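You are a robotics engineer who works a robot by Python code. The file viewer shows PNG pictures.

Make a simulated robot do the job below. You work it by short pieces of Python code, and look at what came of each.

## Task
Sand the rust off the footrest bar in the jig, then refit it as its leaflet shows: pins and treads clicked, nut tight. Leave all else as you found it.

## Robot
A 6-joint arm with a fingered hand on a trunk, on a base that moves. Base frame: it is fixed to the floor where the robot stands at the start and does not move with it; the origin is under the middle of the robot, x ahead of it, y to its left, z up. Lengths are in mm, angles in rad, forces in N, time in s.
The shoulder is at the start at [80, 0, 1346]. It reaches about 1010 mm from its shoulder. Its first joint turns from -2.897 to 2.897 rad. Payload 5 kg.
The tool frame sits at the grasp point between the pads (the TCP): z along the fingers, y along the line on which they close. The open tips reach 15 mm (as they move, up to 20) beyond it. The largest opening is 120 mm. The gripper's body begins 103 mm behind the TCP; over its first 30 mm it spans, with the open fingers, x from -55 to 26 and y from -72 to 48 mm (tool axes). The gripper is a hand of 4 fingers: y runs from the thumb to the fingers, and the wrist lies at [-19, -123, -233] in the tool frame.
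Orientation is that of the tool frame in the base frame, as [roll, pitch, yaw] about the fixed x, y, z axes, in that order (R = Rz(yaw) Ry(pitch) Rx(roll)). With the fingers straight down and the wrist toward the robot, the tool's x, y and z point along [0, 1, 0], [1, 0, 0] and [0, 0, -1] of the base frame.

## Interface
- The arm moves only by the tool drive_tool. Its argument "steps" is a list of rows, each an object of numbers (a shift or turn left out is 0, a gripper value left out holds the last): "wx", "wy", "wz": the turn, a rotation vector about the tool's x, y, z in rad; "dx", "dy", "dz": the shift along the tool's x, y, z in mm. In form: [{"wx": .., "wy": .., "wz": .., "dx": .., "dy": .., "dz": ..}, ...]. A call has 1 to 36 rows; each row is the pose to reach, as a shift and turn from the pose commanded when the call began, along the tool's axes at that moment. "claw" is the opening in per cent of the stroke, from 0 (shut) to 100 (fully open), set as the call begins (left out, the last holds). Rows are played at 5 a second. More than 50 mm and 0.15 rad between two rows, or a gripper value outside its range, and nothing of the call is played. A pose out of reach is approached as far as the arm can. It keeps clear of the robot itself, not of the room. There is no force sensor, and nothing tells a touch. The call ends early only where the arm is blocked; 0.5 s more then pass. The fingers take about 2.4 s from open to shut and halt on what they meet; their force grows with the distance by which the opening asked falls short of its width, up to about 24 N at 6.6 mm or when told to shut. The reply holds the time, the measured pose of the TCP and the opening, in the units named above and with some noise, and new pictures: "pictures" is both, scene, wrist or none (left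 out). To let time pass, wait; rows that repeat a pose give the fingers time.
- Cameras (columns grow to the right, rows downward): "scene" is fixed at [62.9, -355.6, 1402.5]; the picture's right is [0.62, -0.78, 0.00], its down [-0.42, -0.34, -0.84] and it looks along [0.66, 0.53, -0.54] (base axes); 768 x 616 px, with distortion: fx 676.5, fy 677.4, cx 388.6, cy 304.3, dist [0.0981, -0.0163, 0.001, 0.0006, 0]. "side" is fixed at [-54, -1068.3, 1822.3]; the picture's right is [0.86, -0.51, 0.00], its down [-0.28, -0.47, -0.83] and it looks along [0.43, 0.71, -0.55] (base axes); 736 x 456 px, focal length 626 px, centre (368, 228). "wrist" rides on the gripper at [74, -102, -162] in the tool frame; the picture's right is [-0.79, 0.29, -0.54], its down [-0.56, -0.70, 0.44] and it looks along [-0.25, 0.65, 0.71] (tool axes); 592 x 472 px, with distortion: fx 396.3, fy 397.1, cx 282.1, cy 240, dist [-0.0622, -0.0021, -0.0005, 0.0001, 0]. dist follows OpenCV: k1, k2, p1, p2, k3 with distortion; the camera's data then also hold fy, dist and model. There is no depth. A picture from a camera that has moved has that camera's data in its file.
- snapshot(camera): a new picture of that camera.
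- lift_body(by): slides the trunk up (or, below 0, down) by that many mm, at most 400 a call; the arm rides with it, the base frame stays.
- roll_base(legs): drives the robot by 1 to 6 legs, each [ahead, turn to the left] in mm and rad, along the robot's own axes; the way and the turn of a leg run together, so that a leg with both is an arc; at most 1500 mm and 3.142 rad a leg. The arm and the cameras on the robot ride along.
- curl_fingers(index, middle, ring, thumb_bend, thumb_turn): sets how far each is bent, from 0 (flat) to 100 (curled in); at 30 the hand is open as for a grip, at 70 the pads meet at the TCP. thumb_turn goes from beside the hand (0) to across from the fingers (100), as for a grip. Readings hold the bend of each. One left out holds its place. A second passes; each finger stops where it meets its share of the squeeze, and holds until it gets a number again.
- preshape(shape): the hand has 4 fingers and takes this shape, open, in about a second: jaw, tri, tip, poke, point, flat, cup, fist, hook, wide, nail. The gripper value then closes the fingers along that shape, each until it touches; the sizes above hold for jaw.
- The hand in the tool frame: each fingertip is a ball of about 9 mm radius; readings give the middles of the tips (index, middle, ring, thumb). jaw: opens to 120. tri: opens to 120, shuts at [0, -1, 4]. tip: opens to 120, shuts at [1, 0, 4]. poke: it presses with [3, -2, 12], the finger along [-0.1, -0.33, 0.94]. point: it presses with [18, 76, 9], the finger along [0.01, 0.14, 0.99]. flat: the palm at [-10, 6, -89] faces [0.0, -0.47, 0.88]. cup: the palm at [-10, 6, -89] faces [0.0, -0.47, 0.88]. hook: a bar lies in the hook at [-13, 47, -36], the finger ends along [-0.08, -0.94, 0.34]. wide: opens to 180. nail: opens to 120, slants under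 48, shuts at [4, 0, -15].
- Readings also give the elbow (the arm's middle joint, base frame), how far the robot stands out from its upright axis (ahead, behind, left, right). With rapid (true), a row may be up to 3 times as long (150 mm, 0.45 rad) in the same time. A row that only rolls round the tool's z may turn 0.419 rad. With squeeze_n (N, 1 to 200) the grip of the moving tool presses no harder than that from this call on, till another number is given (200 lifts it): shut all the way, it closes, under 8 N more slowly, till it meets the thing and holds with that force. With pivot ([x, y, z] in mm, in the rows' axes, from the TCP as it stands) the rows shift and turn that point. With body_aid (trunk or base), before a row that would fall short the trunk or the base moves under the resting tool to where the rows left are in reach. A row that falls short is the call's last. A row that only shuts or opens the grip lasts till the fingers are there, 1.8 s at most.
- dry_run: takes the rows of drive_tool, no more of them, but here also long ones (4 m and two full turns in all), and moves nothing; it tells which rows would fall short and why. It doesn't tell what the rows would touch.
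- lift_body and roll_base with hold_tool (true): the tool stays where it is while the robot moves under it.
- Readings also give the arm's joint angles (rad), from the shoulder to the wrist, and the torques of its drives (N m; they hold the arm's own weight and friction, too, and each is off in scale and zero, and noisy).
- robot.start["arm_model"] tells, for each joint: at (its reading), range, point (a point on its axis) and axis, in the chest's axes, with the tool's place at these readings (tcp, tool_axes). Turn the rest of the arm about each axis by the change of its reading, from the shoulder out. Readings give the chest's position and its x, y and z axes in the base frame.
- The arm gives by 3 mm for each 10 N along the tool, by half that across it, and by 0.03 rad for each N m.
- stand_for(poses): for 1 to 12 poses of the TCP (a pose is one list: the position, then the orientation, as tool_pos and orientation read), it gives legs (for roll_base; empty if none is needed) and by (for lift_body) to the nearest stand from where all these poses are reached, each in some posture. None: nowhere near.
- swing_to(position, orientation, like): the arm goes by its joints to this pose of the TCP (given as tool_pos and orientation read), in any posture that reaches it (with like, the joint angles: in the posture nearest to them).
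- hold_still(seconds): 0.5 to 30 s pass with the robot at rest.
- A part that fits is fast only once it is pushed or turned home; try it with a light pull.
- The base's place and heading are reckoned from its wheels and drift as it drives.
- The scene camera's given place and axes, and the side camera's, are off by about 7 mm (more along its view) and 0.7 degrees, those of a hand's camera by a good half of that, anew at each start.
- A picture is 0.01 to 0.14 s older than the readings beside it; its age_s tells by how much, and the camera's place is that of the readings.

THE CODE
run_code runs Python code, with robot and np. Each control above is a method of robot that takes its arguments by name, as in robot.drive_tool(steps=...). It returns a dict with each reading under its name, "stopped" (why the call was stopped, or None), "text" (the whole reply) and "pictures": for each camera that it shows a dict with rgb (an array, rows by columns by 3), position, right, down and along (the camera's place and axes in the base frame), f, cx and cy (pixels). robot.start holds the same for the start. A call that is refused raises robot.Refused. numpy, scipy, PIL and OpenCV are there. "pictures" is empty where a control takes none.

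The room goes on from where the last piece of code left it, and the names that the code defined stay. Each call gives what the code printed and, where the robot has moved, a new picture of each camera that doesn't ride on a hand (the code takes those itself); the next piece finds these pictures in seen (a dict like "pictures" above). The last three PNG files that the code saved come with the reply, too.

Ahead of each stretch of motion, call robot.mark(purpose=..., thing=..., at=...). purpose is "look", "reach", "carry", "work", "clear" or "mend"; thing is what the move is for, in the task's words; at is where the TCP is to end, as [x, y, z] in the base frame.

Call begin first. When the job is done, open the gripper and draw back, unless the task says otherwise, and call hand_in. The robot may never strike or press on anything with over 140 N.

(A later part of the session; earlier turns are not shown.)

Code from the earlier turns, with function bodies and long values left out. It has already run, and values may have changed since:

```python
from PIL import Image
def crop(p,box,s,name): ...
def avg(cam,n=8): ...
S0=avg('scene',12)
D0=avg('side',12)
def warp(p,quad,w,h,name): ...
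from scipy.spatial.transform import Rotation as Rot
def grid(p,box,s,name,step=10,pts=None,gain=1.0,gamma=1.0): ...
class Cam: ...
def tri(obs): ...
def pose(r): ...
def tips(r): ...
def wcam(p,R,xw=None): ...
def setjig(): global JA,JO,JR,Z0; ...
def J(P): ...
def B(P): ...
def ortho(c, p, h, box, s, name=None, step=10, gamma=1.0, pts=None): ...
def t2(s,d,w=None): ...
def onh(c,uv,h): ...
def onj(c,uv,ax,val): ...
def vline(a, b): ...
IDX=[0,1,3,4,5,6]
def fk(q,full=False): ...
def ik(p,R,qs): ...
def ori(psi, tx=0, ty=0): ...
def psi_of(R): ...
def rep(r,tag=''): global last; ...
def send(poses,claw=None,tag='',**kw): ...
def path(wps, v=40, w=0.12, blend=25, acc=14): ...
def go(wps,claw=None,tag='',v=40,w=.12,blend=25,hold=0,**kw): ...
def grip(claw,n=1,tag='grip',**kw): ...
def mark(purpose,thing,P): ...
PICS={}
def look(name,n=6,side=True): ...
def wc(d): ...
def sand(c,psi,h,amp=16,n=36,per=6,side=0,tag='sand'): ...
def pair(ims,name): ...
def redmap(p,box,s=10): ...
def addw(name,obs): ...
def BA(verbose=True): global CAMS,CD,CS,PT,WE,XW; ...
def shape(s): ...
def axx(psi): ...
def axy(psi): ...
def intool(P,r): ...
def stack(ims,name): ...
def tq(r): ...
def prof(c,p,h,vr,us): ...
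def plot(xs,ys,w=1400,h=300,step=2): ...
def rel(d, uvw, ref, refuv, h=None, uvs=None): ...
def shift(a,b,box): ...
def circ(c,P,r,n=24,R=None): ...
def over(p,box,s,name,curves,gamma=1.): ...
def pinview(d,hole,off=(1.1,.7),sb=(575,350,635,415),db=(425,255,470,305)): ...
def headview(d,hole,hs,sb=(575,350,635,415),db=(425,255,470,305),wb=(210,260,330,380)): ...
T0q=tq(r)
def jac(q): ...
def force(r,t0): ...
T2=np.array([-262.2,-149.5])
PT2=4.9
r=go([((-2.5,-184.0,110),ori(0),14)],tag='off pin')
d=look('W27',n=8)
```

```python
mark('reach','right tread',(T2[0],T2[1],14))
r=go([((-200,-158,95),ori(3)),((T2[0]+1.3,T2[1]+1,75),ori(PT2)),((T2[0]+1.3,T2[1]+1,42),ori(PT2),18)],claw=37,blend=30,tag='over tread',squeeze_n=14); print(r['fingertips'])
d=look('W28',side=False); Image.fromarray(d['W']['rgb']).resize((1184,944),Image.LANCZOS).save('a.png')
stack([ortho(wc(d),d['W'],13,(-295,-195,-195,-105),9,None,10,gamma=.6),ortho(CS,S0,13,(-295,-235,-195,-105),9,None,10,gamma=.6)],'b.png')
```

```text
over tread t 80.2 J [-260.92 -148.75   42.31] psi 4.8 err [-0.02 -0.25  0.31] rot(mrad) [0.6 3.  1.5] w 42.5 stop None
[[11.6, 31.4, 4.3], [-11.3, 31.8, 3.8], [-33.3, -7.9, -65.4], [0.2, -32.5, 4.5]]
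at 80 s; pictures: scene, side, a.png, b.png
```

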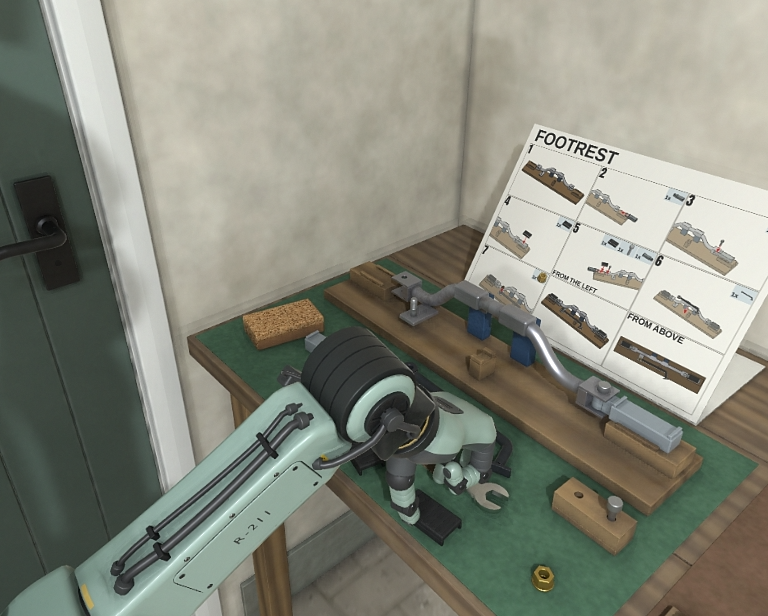

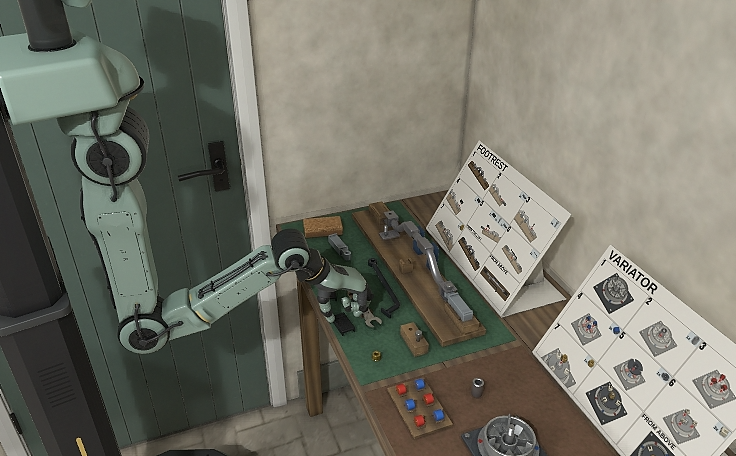

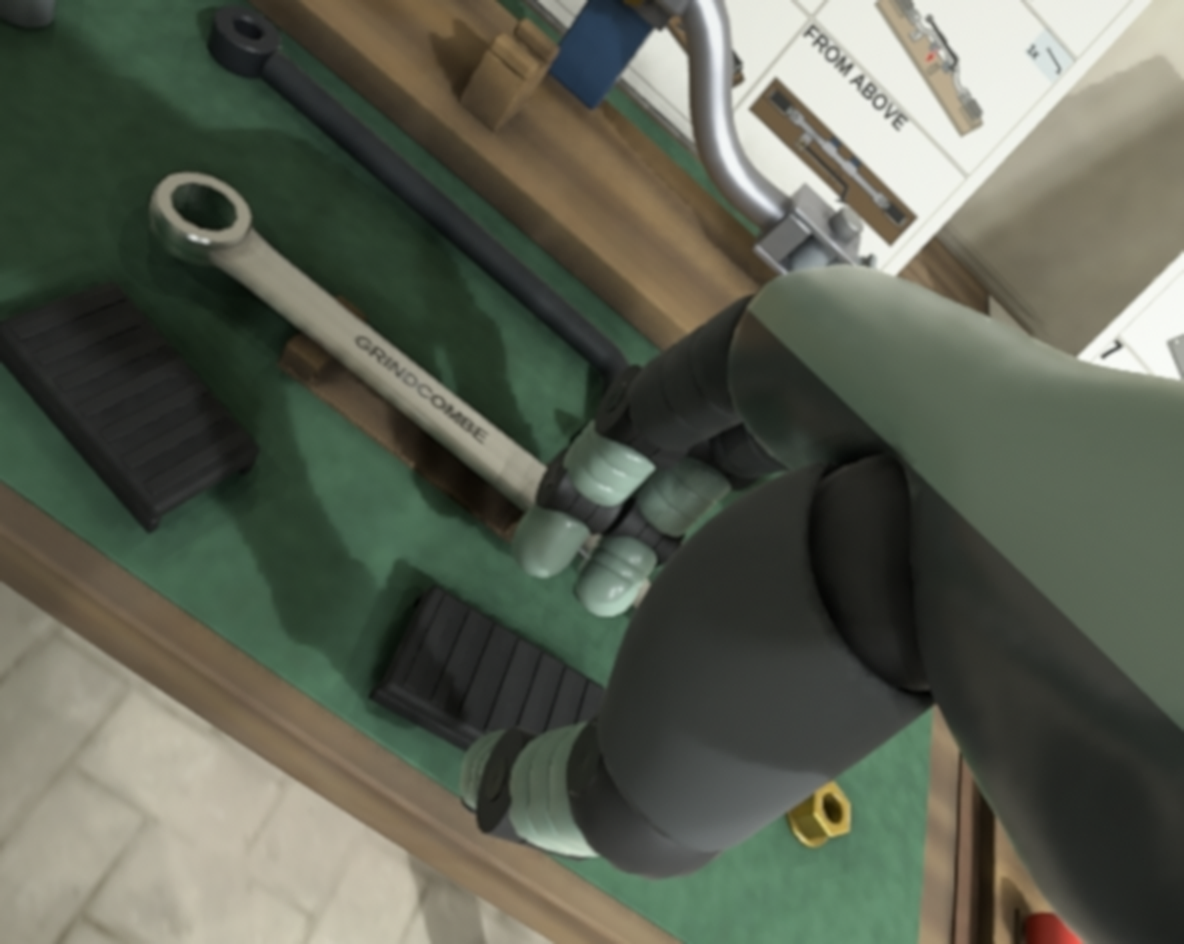

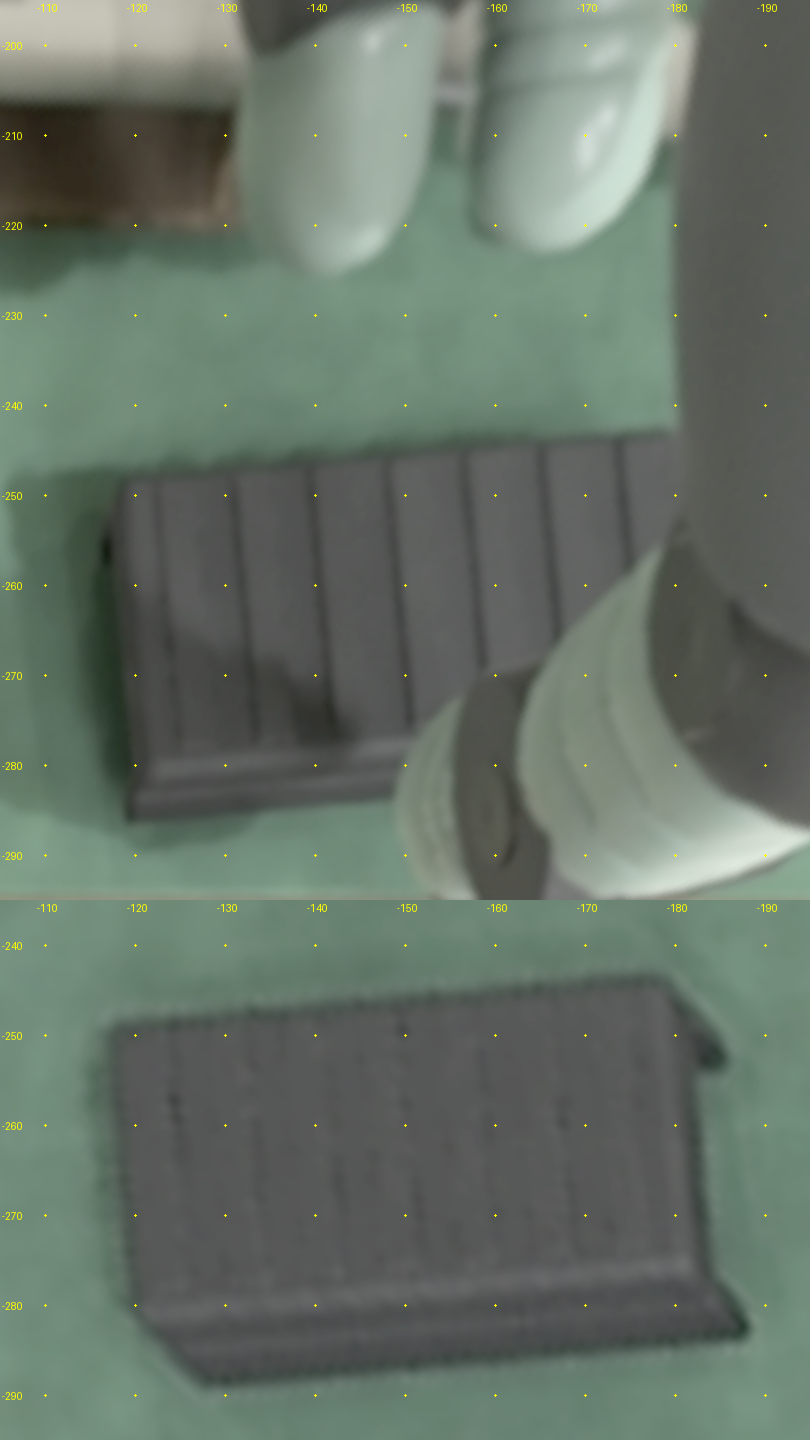

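```python
T0q=tq(r)
r=go([((-260.6,-149.2,22),ori(PT2),12),((-260.6,-149.2,14.0),ori(PT2),4)],blend=1,tag='at tread'); print(force(r,T0q),r['fingertips'])
d=look('W29',side=False)
grid(d['S'],(385,455,490,555),11,'a.png',5,gamma=.7)
grid(PICS['W28']['W'],(380,375,440,435),14,'b.png',5)
grid(PICS['W28']['W'],(60,0,300,140),6,'c.png',10,gamma=.7)
```

```text
at tread t 81.3 J [-260.76 -149.73   15.81] psi 4.9 err [-0.16 -0.53  1.81] rot(mrad) [-7.6  2.  -0.5] w 42.9 stop None
[-1.8  0.5 -5. ] [[11.2, 31.1, 3.9], [-10.3, 30.8, 4.5], [-33.3, -7.9, -65.4], [0.2, -32.5, 4.5]]
at 81 s; pictures: scene, side, a.png, b.png, c.png
```

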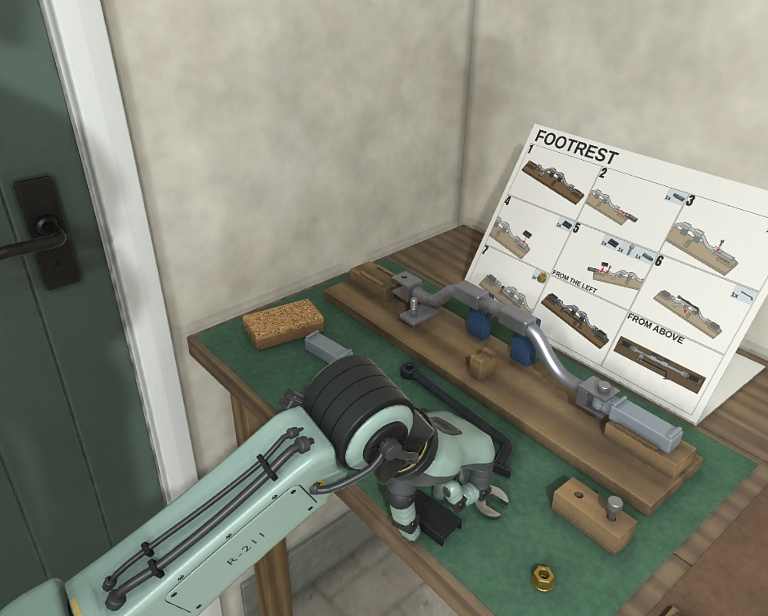

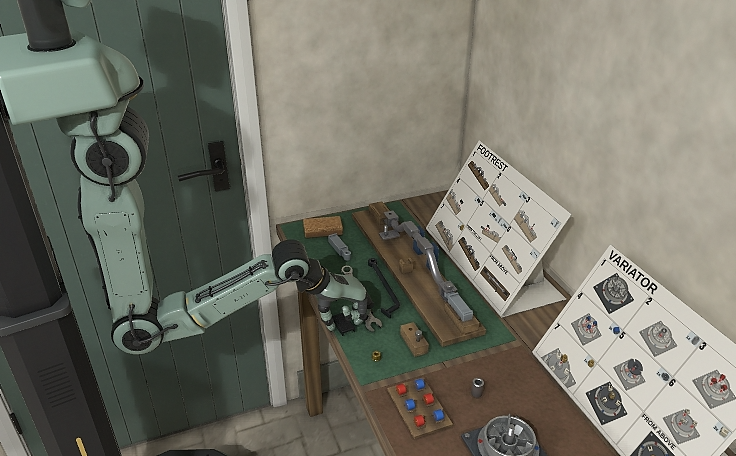

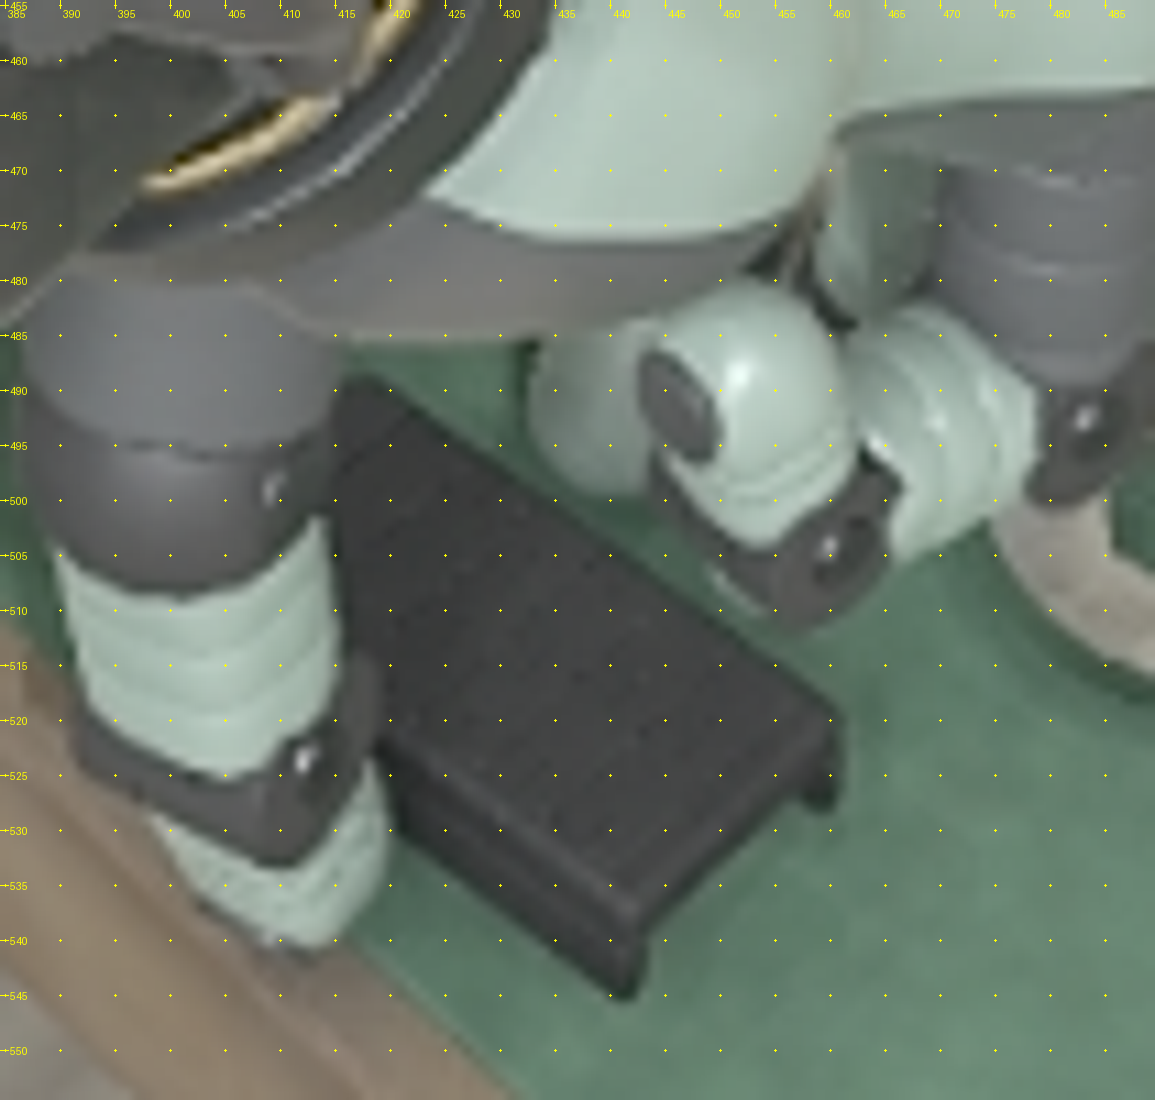

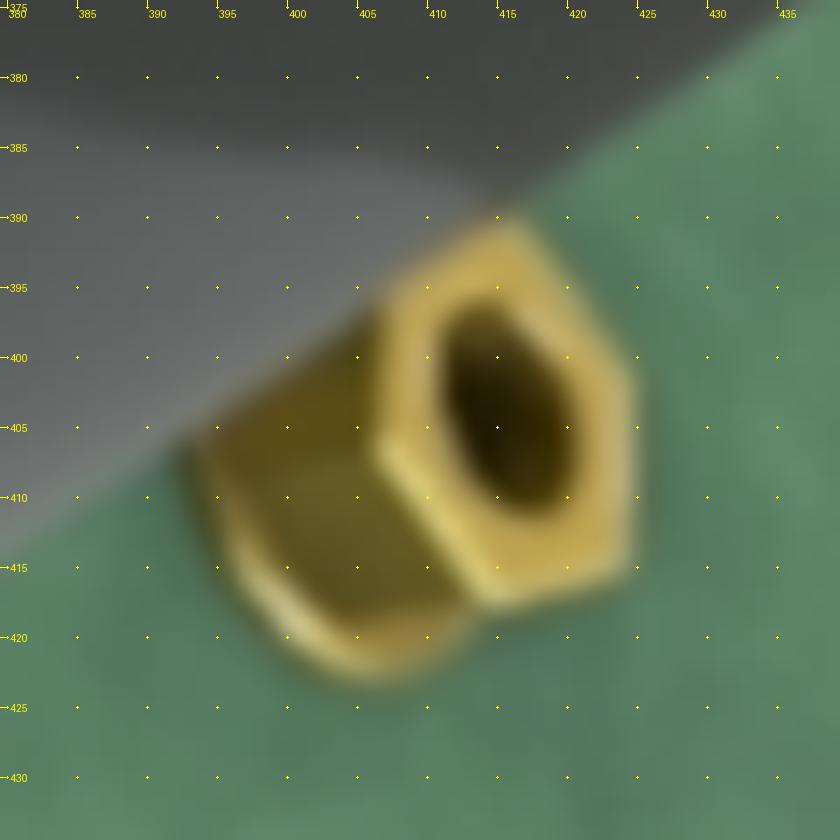

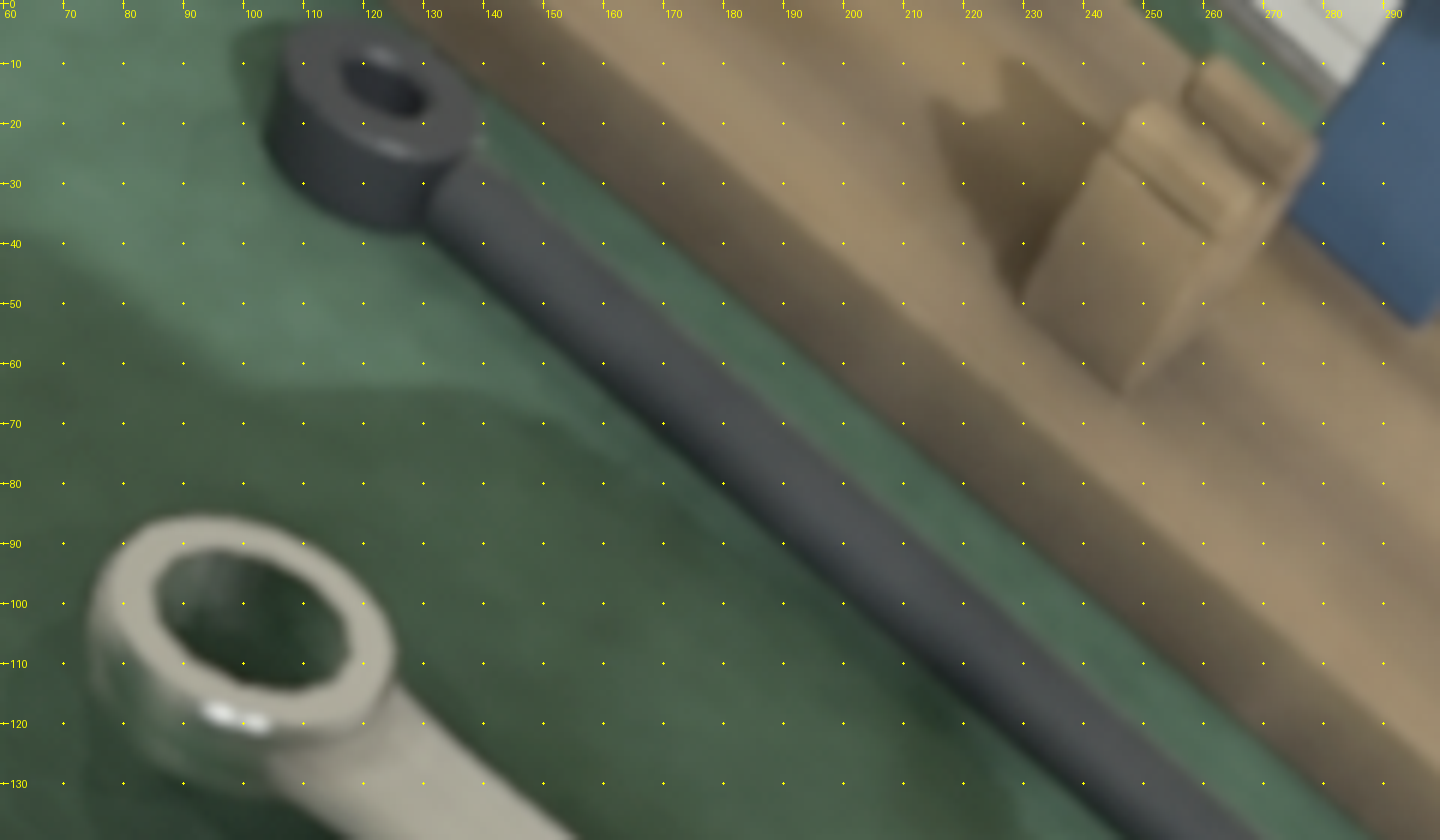

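```python
addw('W28',{'nut':(415.7,403.8),'ring':(101.4,102.7),'eye':(123.3,13.7),'cradb':(246.8,65.3)})
r=send([(B((-260.6,-149.2,15.8)),ori(PT2))]*2,claw=0,squeeze_n=12,tag='pinch tread'); print(r['fingertips'],force(r,T0q))
d=look('W30',side=False)
mark('carry','right tread',(-1,-244,70))
r=go([((-260.6,-149.2,45),ori(PT2),12)],tag='tread up'); print(r['fingertips'])
d2=look('W31',side=False)
pair([Image.fromarray(np.clip(255*(x['W']['rgb']/255.)**.6,0,255).astype(np.uint8)).crop((170,240,340,410)).resize((765,765),Image.BICUBIC) for x in (d,d2)],'a.png')
grid(d2['S'],(385,435,490,555),9,'b.png',5,gamma=.7)
```

```text
pinch tread t 82.2 J [-260.77 -149.63   16.91] psi 4.8 err [-0.17 -0.43  1.11] rot(mrad) [-5.6  3.   1.5] w 30.7 stop None
[[11.3, 25.6, 5.4], [-11.0, 24.0, 4.8], [-33.3, -7.9, -65.4], [0.0, -26.6, 3.3]] [-2.5 -0.2 -3.4]
tread up t 83.3 J [-263.21 -149.64   45.61] psi 4.9 err [-2.61 -0.44  0.61] rot(mrad) [0.4 4.  0.5] w 29.6 stop None
[[11.1, 23.6, 5.3], [-12.7, 24.5, 5.0], [-32.5, -7.9, -72.3], [-0.2, -25.3, 1.9]]
at 83 s; pictures: scene, side, a.png, b.png
```

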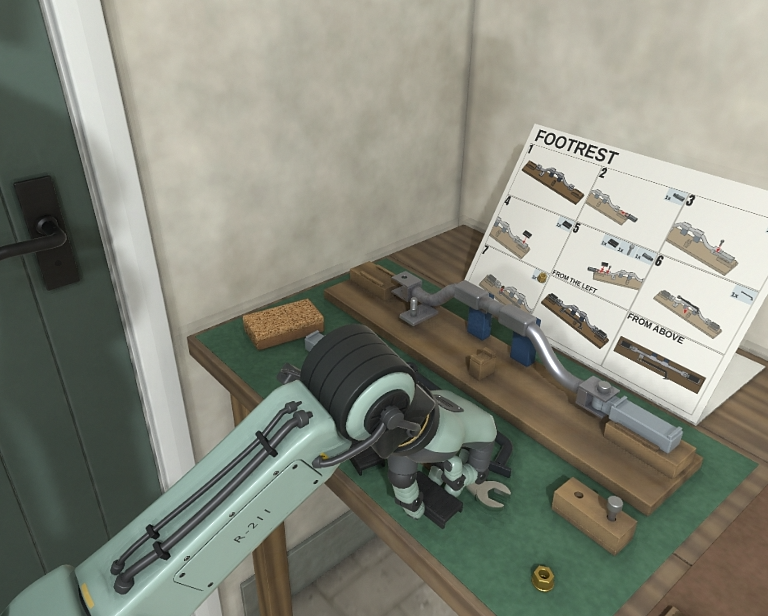

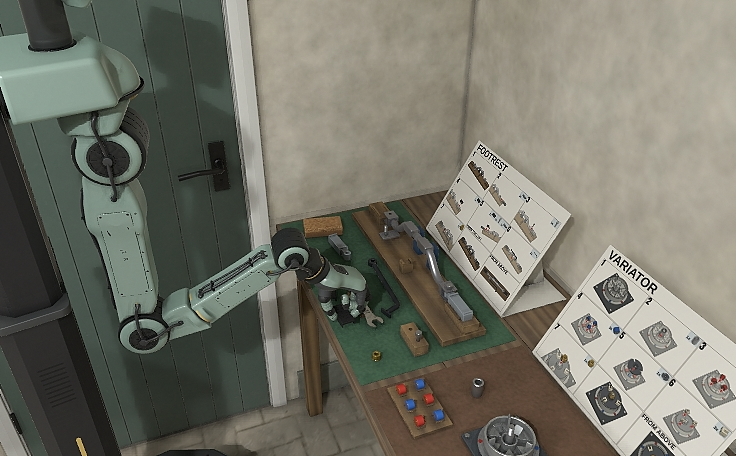

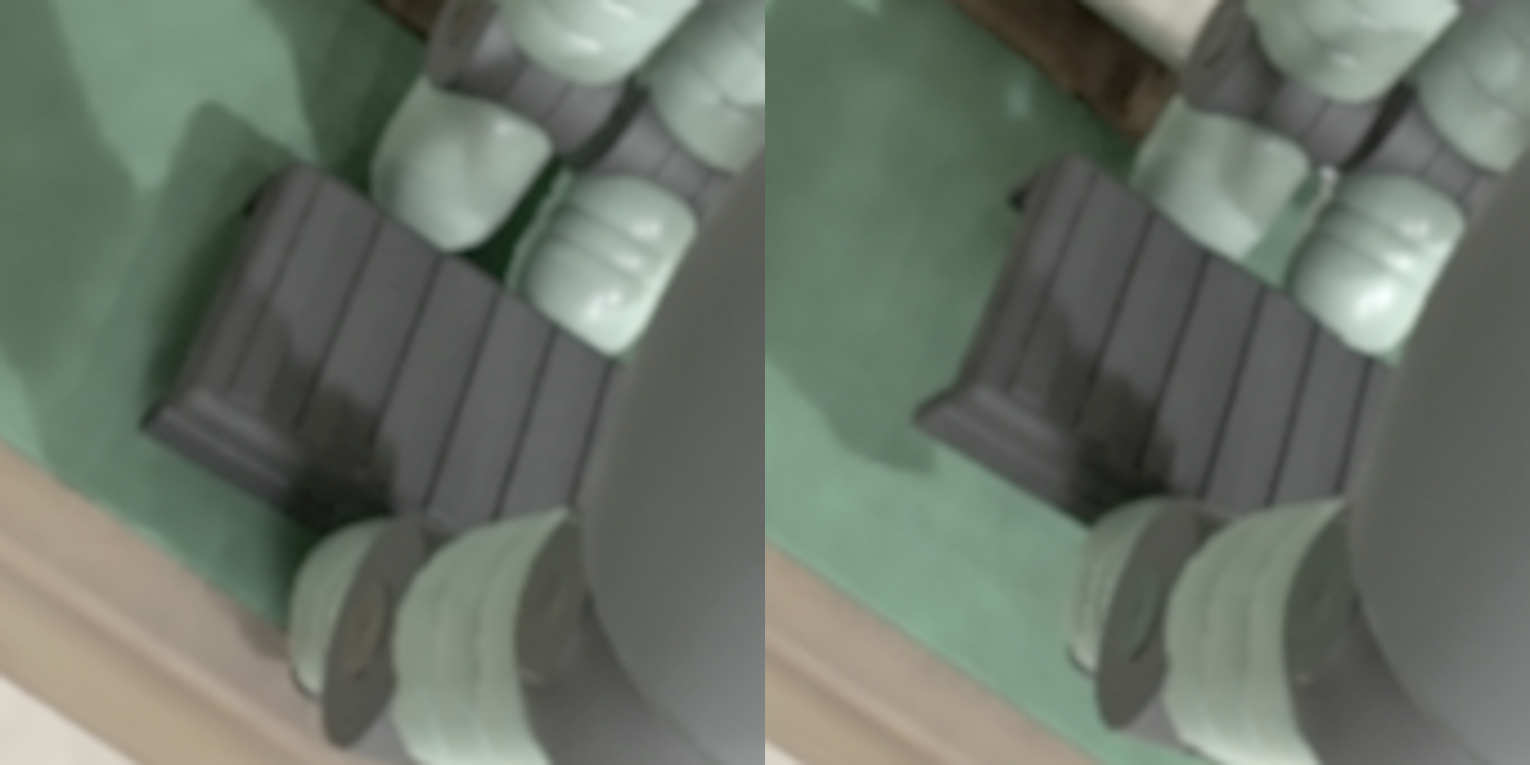

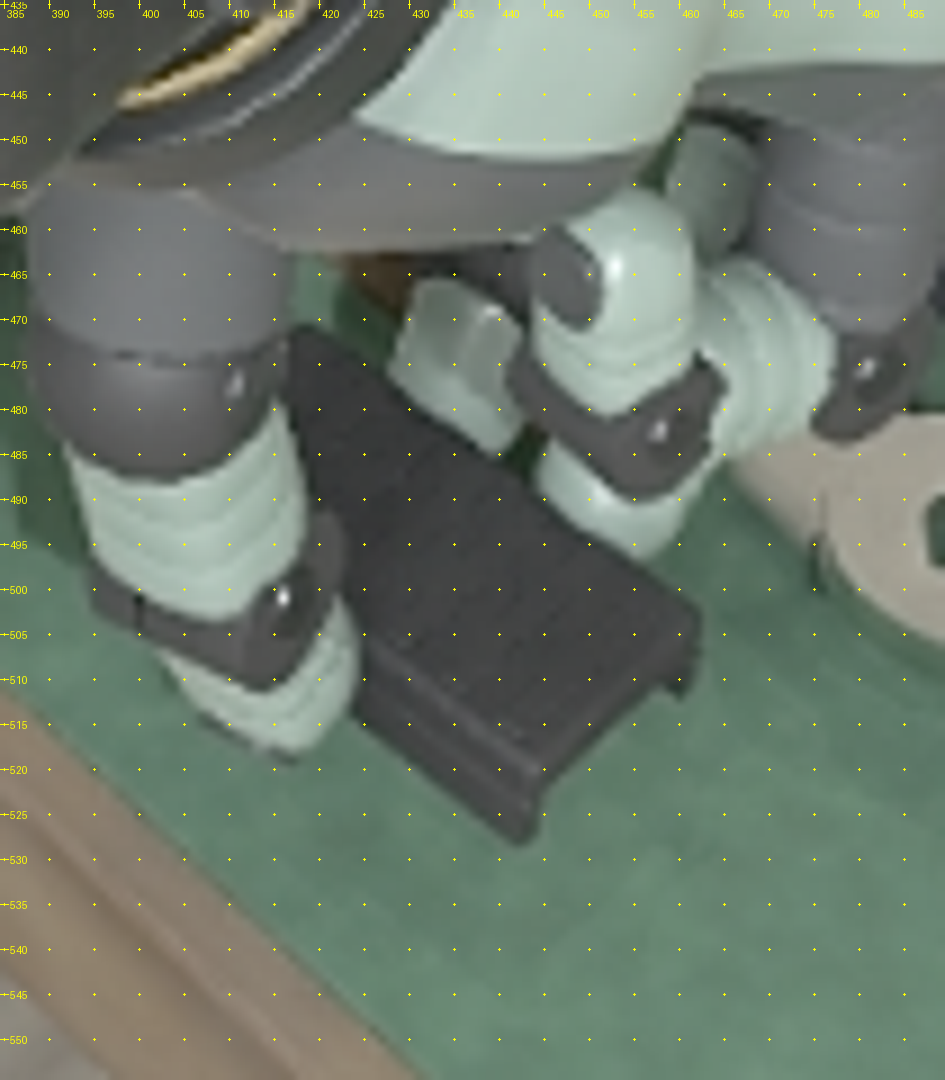

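```python
r=go([((-250,-153,95),ori(PT2),25),((-0.3,-243,112),ori(0),35),((-0.3,-243,86.5),ori(0),10)],blend=22,tag='tread over peg'); print(r['fingertips'],tq(r))
T0q=tq(r)
d=look('W32',n=8); c=wc(d)
grid(d['W'],(130,230,330,400),7,'a.png',10,gamma=.6)
grid(d['S'],(580,360,710,465),10,'b.png',5,gamma=.7)
box=(360,390,530,530)
pair([Image.fromarray(x['rgb']).crop(box).resize((680,560),Image.BICUBIC) for x in (S0,d['S'])],'c.png')
```

```text
tread over peg t 86.2 J [  -1.04 -242.96   84.61] psi 0.2 err [-0.74  0.04 -1.89] rot(mrad) [ 1.6  4.  -3. ] w 29.1 stop None
[[11.1, 23.6, 5.3], [-12.7, 24.5, 5.0], [-33.2, -6.0, -78.4], [-0.2, -24.1, 3.5]] [ 2.68 28.61 -1.97 11.02  0.3   1.35  0.04]
at 86 s; pictures: scene, side, a.png, b.png, c.png
```

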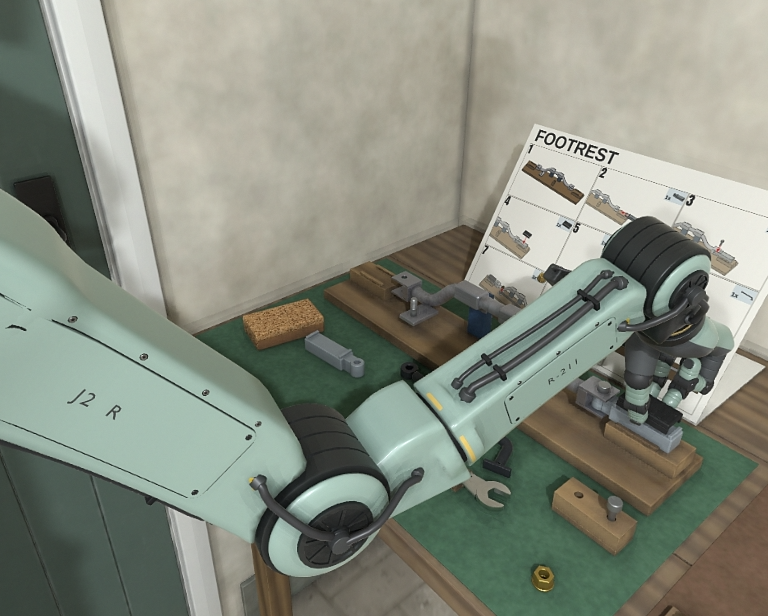

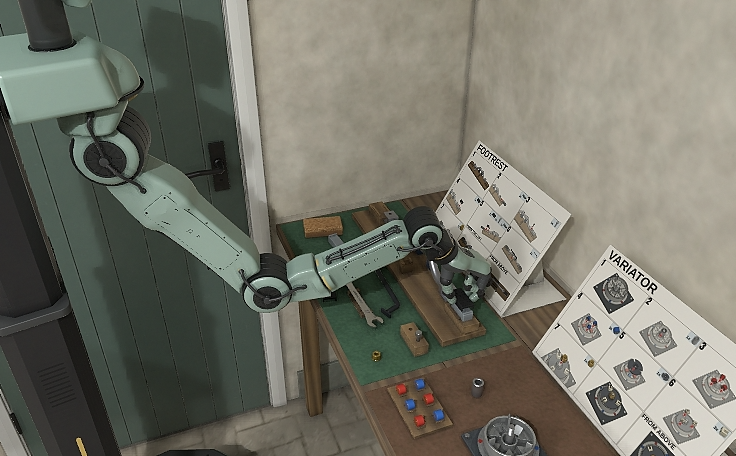

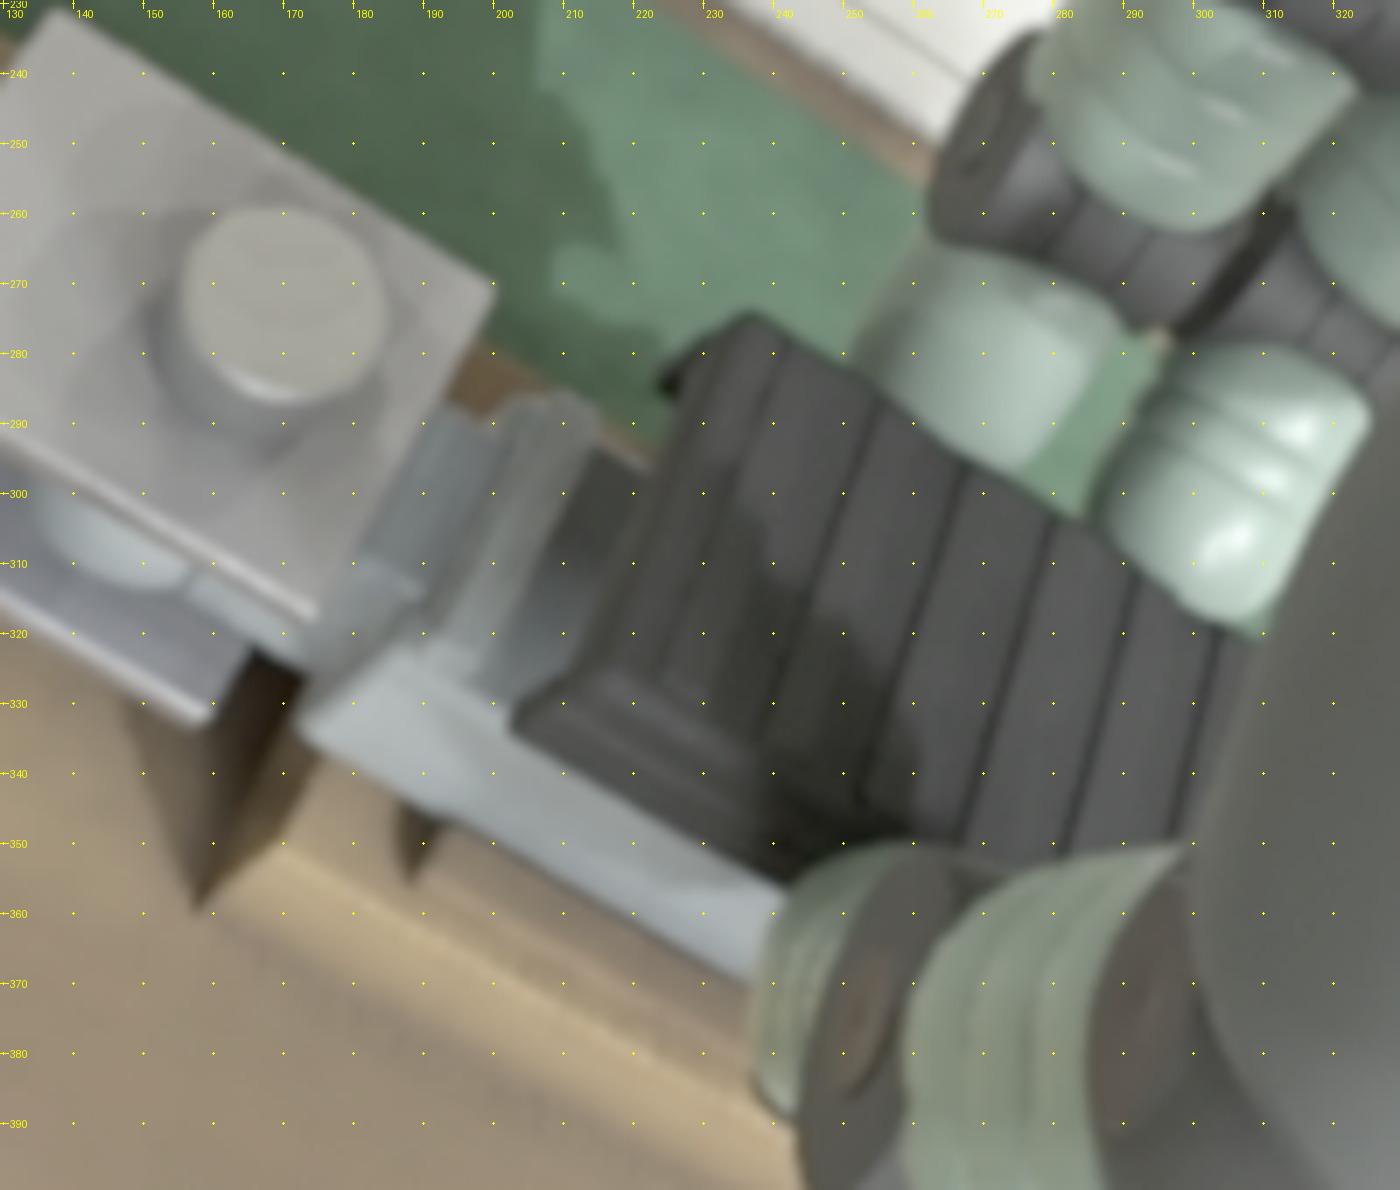

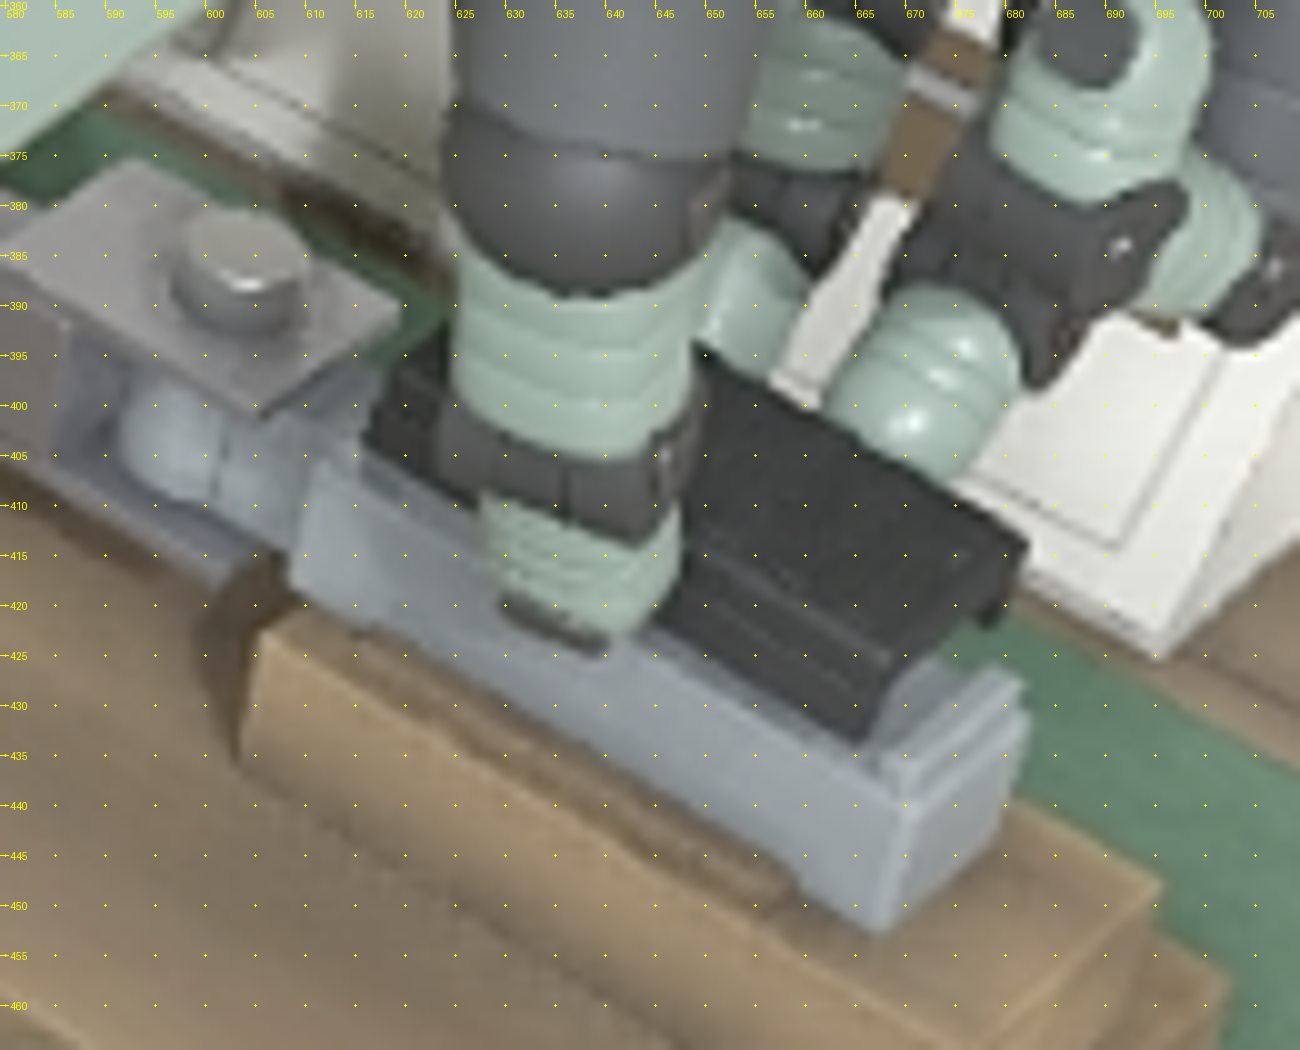

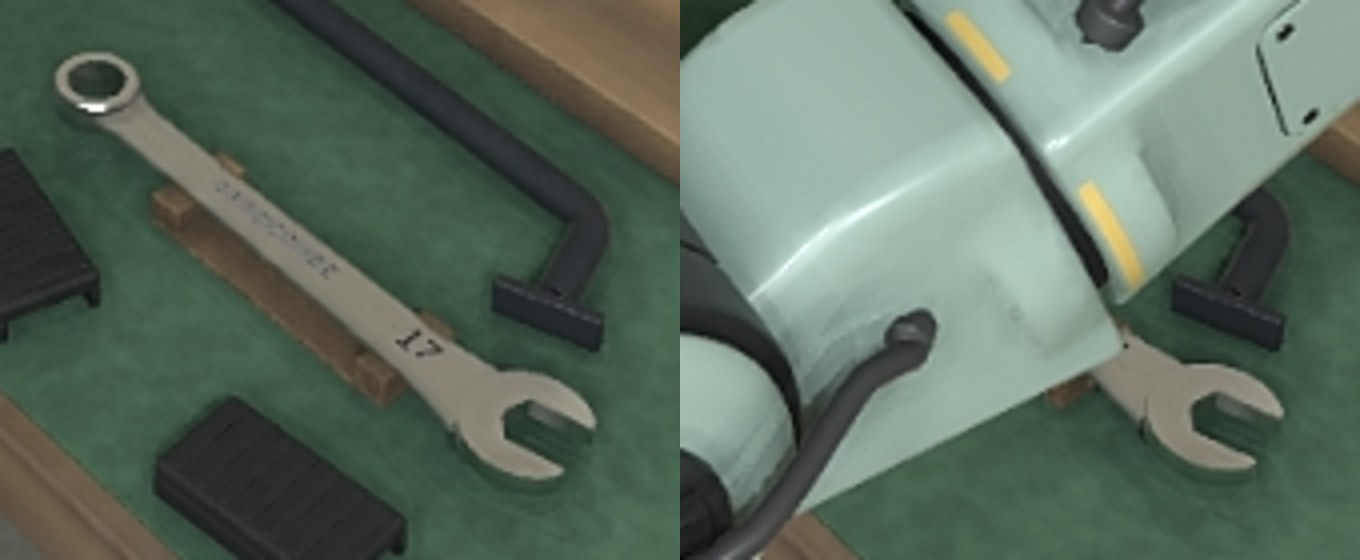

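```python
addw('W32',{'cR1':(138,230),'cR2':(200.7,270.3),'cR3':(175,317),'bRFL':(169,351)})
BA(False); c=CAMS['W32']
P=J(tri([(c,(202,333)),(CS,(615.5,404))])); print('leg corner',P, 'rear',onh(CS,(665.7,434.2),P[2]))
ht=P[2]+13; print('top far',onh(c,(237,273.7),ht),onh(c,(300,315.5),ht),onh(CS,(682.5,413.5),ht),onh(CS,(650,394),ht))
print('peg near top',J(tri([(c,(186,322.5)),(CS,(611.5,405))])),onh(CS,(670.3,440.2),61.3),'far',onh(CS,(682.3,430),61.3),onh(c,(222,297),61.3))
print('rib1 top inner',onh(c,(215,289),64.3),onh(c,(198,324),64.3),'rib2 top inner',onh(CS,(678,425.7),64.3),onh(CS,(667.3,434.8),64.3))
stack([ortho(c,d['W'],ht,(-30,30,-295,-195),12,None,10,gamma=.6),ortho(c,d['W'],62.5,(-30,30,-295,-195),12,None,10,gamma=.8)],'a.png')
stack([ortho(CS,d['S'],ht,(-30,30,-295,-195),12,None,10,gamma=.6),ortho(CS,PICS['W28']['S'],62.5,(-30,30,-295,-195),12,None,10,gamma=1)],'b.png')
```

```text
cost 37.54590503785302
[[ -2.5    2.32 -10.72  -0.02   0.17  -0.58]
 [  3.2    2.29  -1.81   0.15   0.35   0.13]
 [  2.33  -1.79   0.55   0.01   0.15   0.72]]
leg corner [ -18.75 -212.65   72.1 ] rear [ -21.15 -276.82   72.1 ]
top far [  12.62 -212.8    85.1 ] [  11.82 -253.98   85.1 ] [   9.31 -276.77   85.1 ] [  12.52 -235.39   85.1 ]
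peg near top [ -13.44 -205.36   62.55] [ -13.74 -280.67   61.3 ] far [  12.13 -280.83   61.3 ] [  10.51 -216.65   61.3 ]
rib1 top inner [  10.68 -210.49   64.3 ] [ -11.96 -210.64   64.3 ] rib2 top inner [  11.53 -275.3    64.3 ] [ -11.69 -275.27   64.3 ]
at 86 s; pictures: a.png, b.png
```

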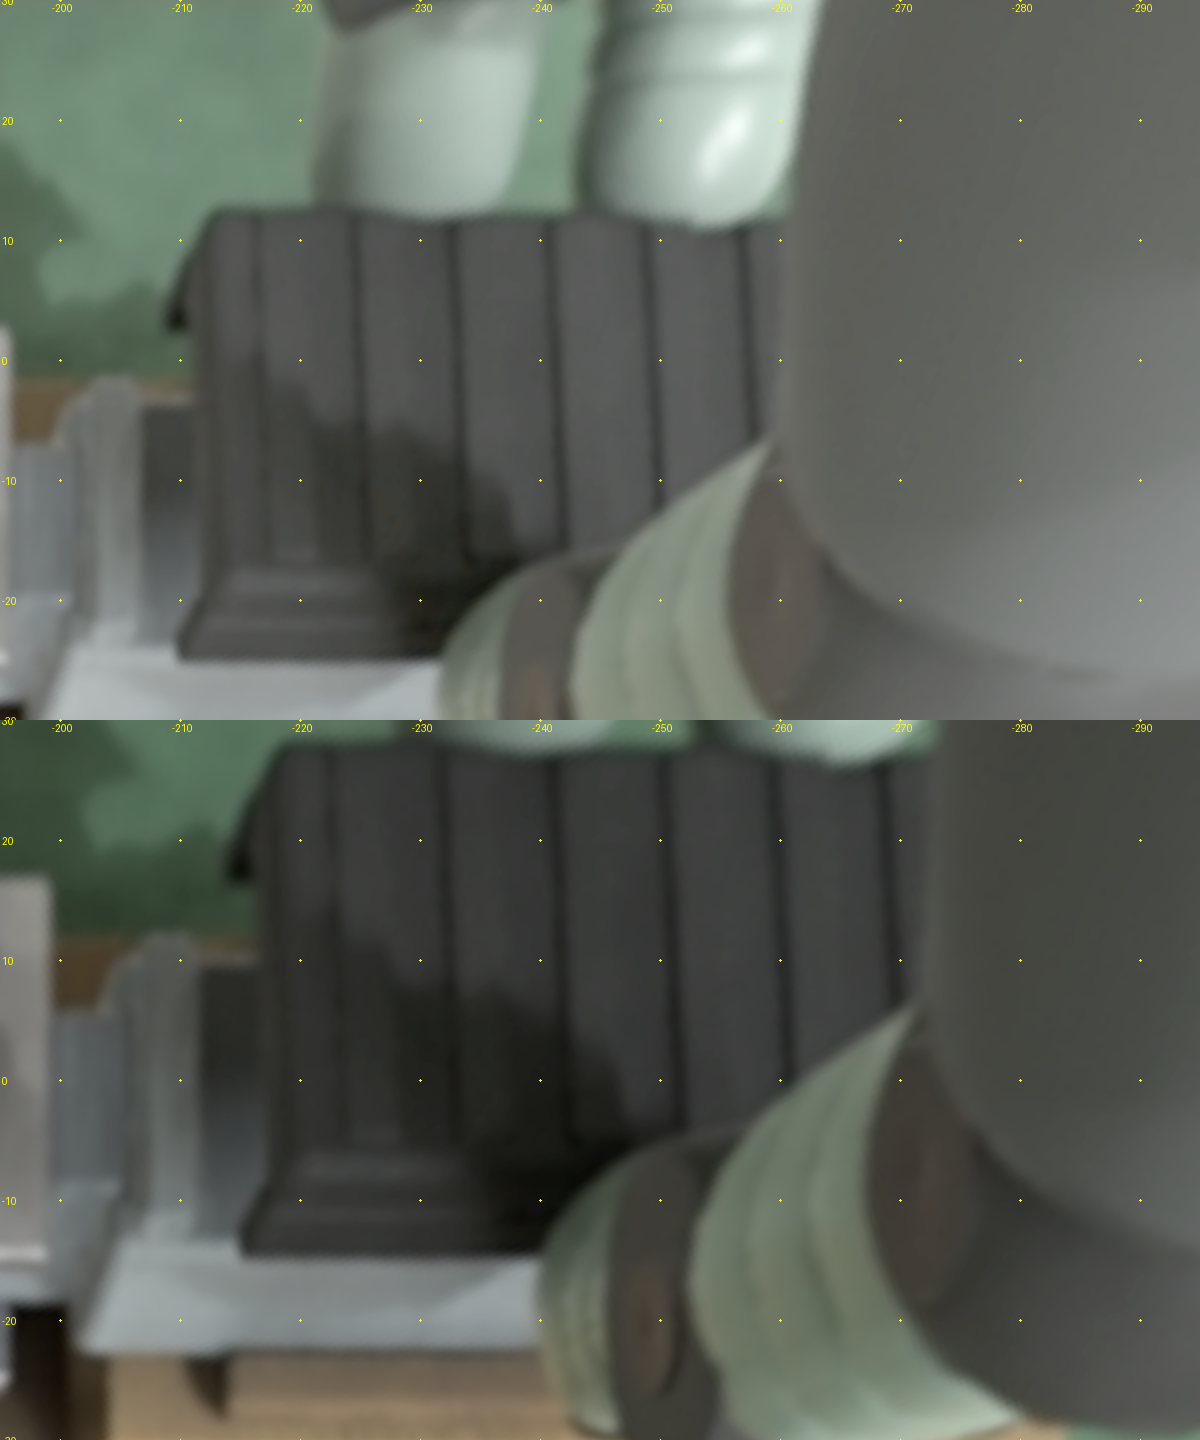

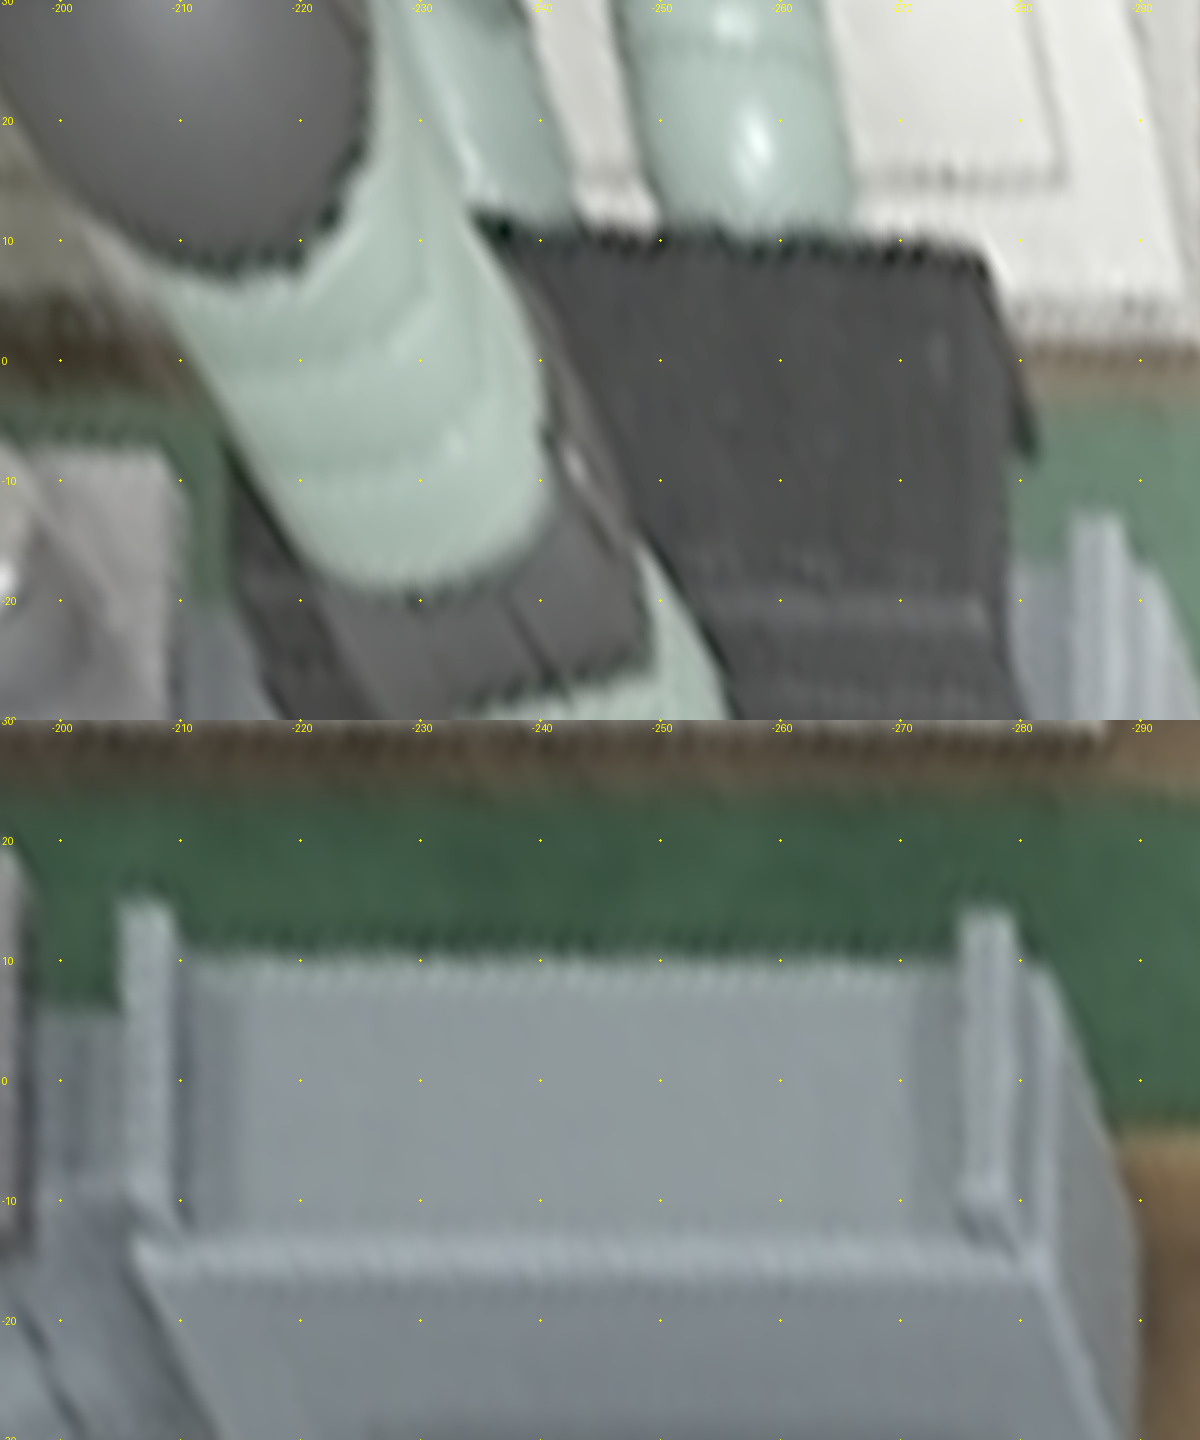

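```python
mark('work','right tread',(-1,-243,69))
Rt=ori(-2.1,0,-3.3)
r=go([((-0.4,-242.5,83),Rt,4),((-0.4,-242.5,72),Rt,4)],blend=1,tag='tread on'); print(r['fingertips'],force(r,T0q))
d=look('W33',n=8); c=wc(d)
grid(d['W'],(130,230,330,400),7,'a.png',10,gamma=.6)
grid(d['S'],(580,360,710,465),10,'b.png',5,gamma=.7)
grid(d['D'],(425,270,490,335),14,'c.png',5,gamma=.7)
```

```text
tread on t 88.5 J [  -0.26 -242.73   72.11] psi -2.2 err [ 0.14 -0.23  0.11] rot(mrad) [-4.5 -0.4  2.3] w 29.1 stop None
[[11.1, 23.6, 5.3], [-12.7, 24.5, 5.0], [-33.2, -6.0, -78.4], [0.0, -25.0, 3.2]] [ 0.9 -0.7 -3.3]
at 88 s; pictures: scene, side, a.png, b.png, c.png
```

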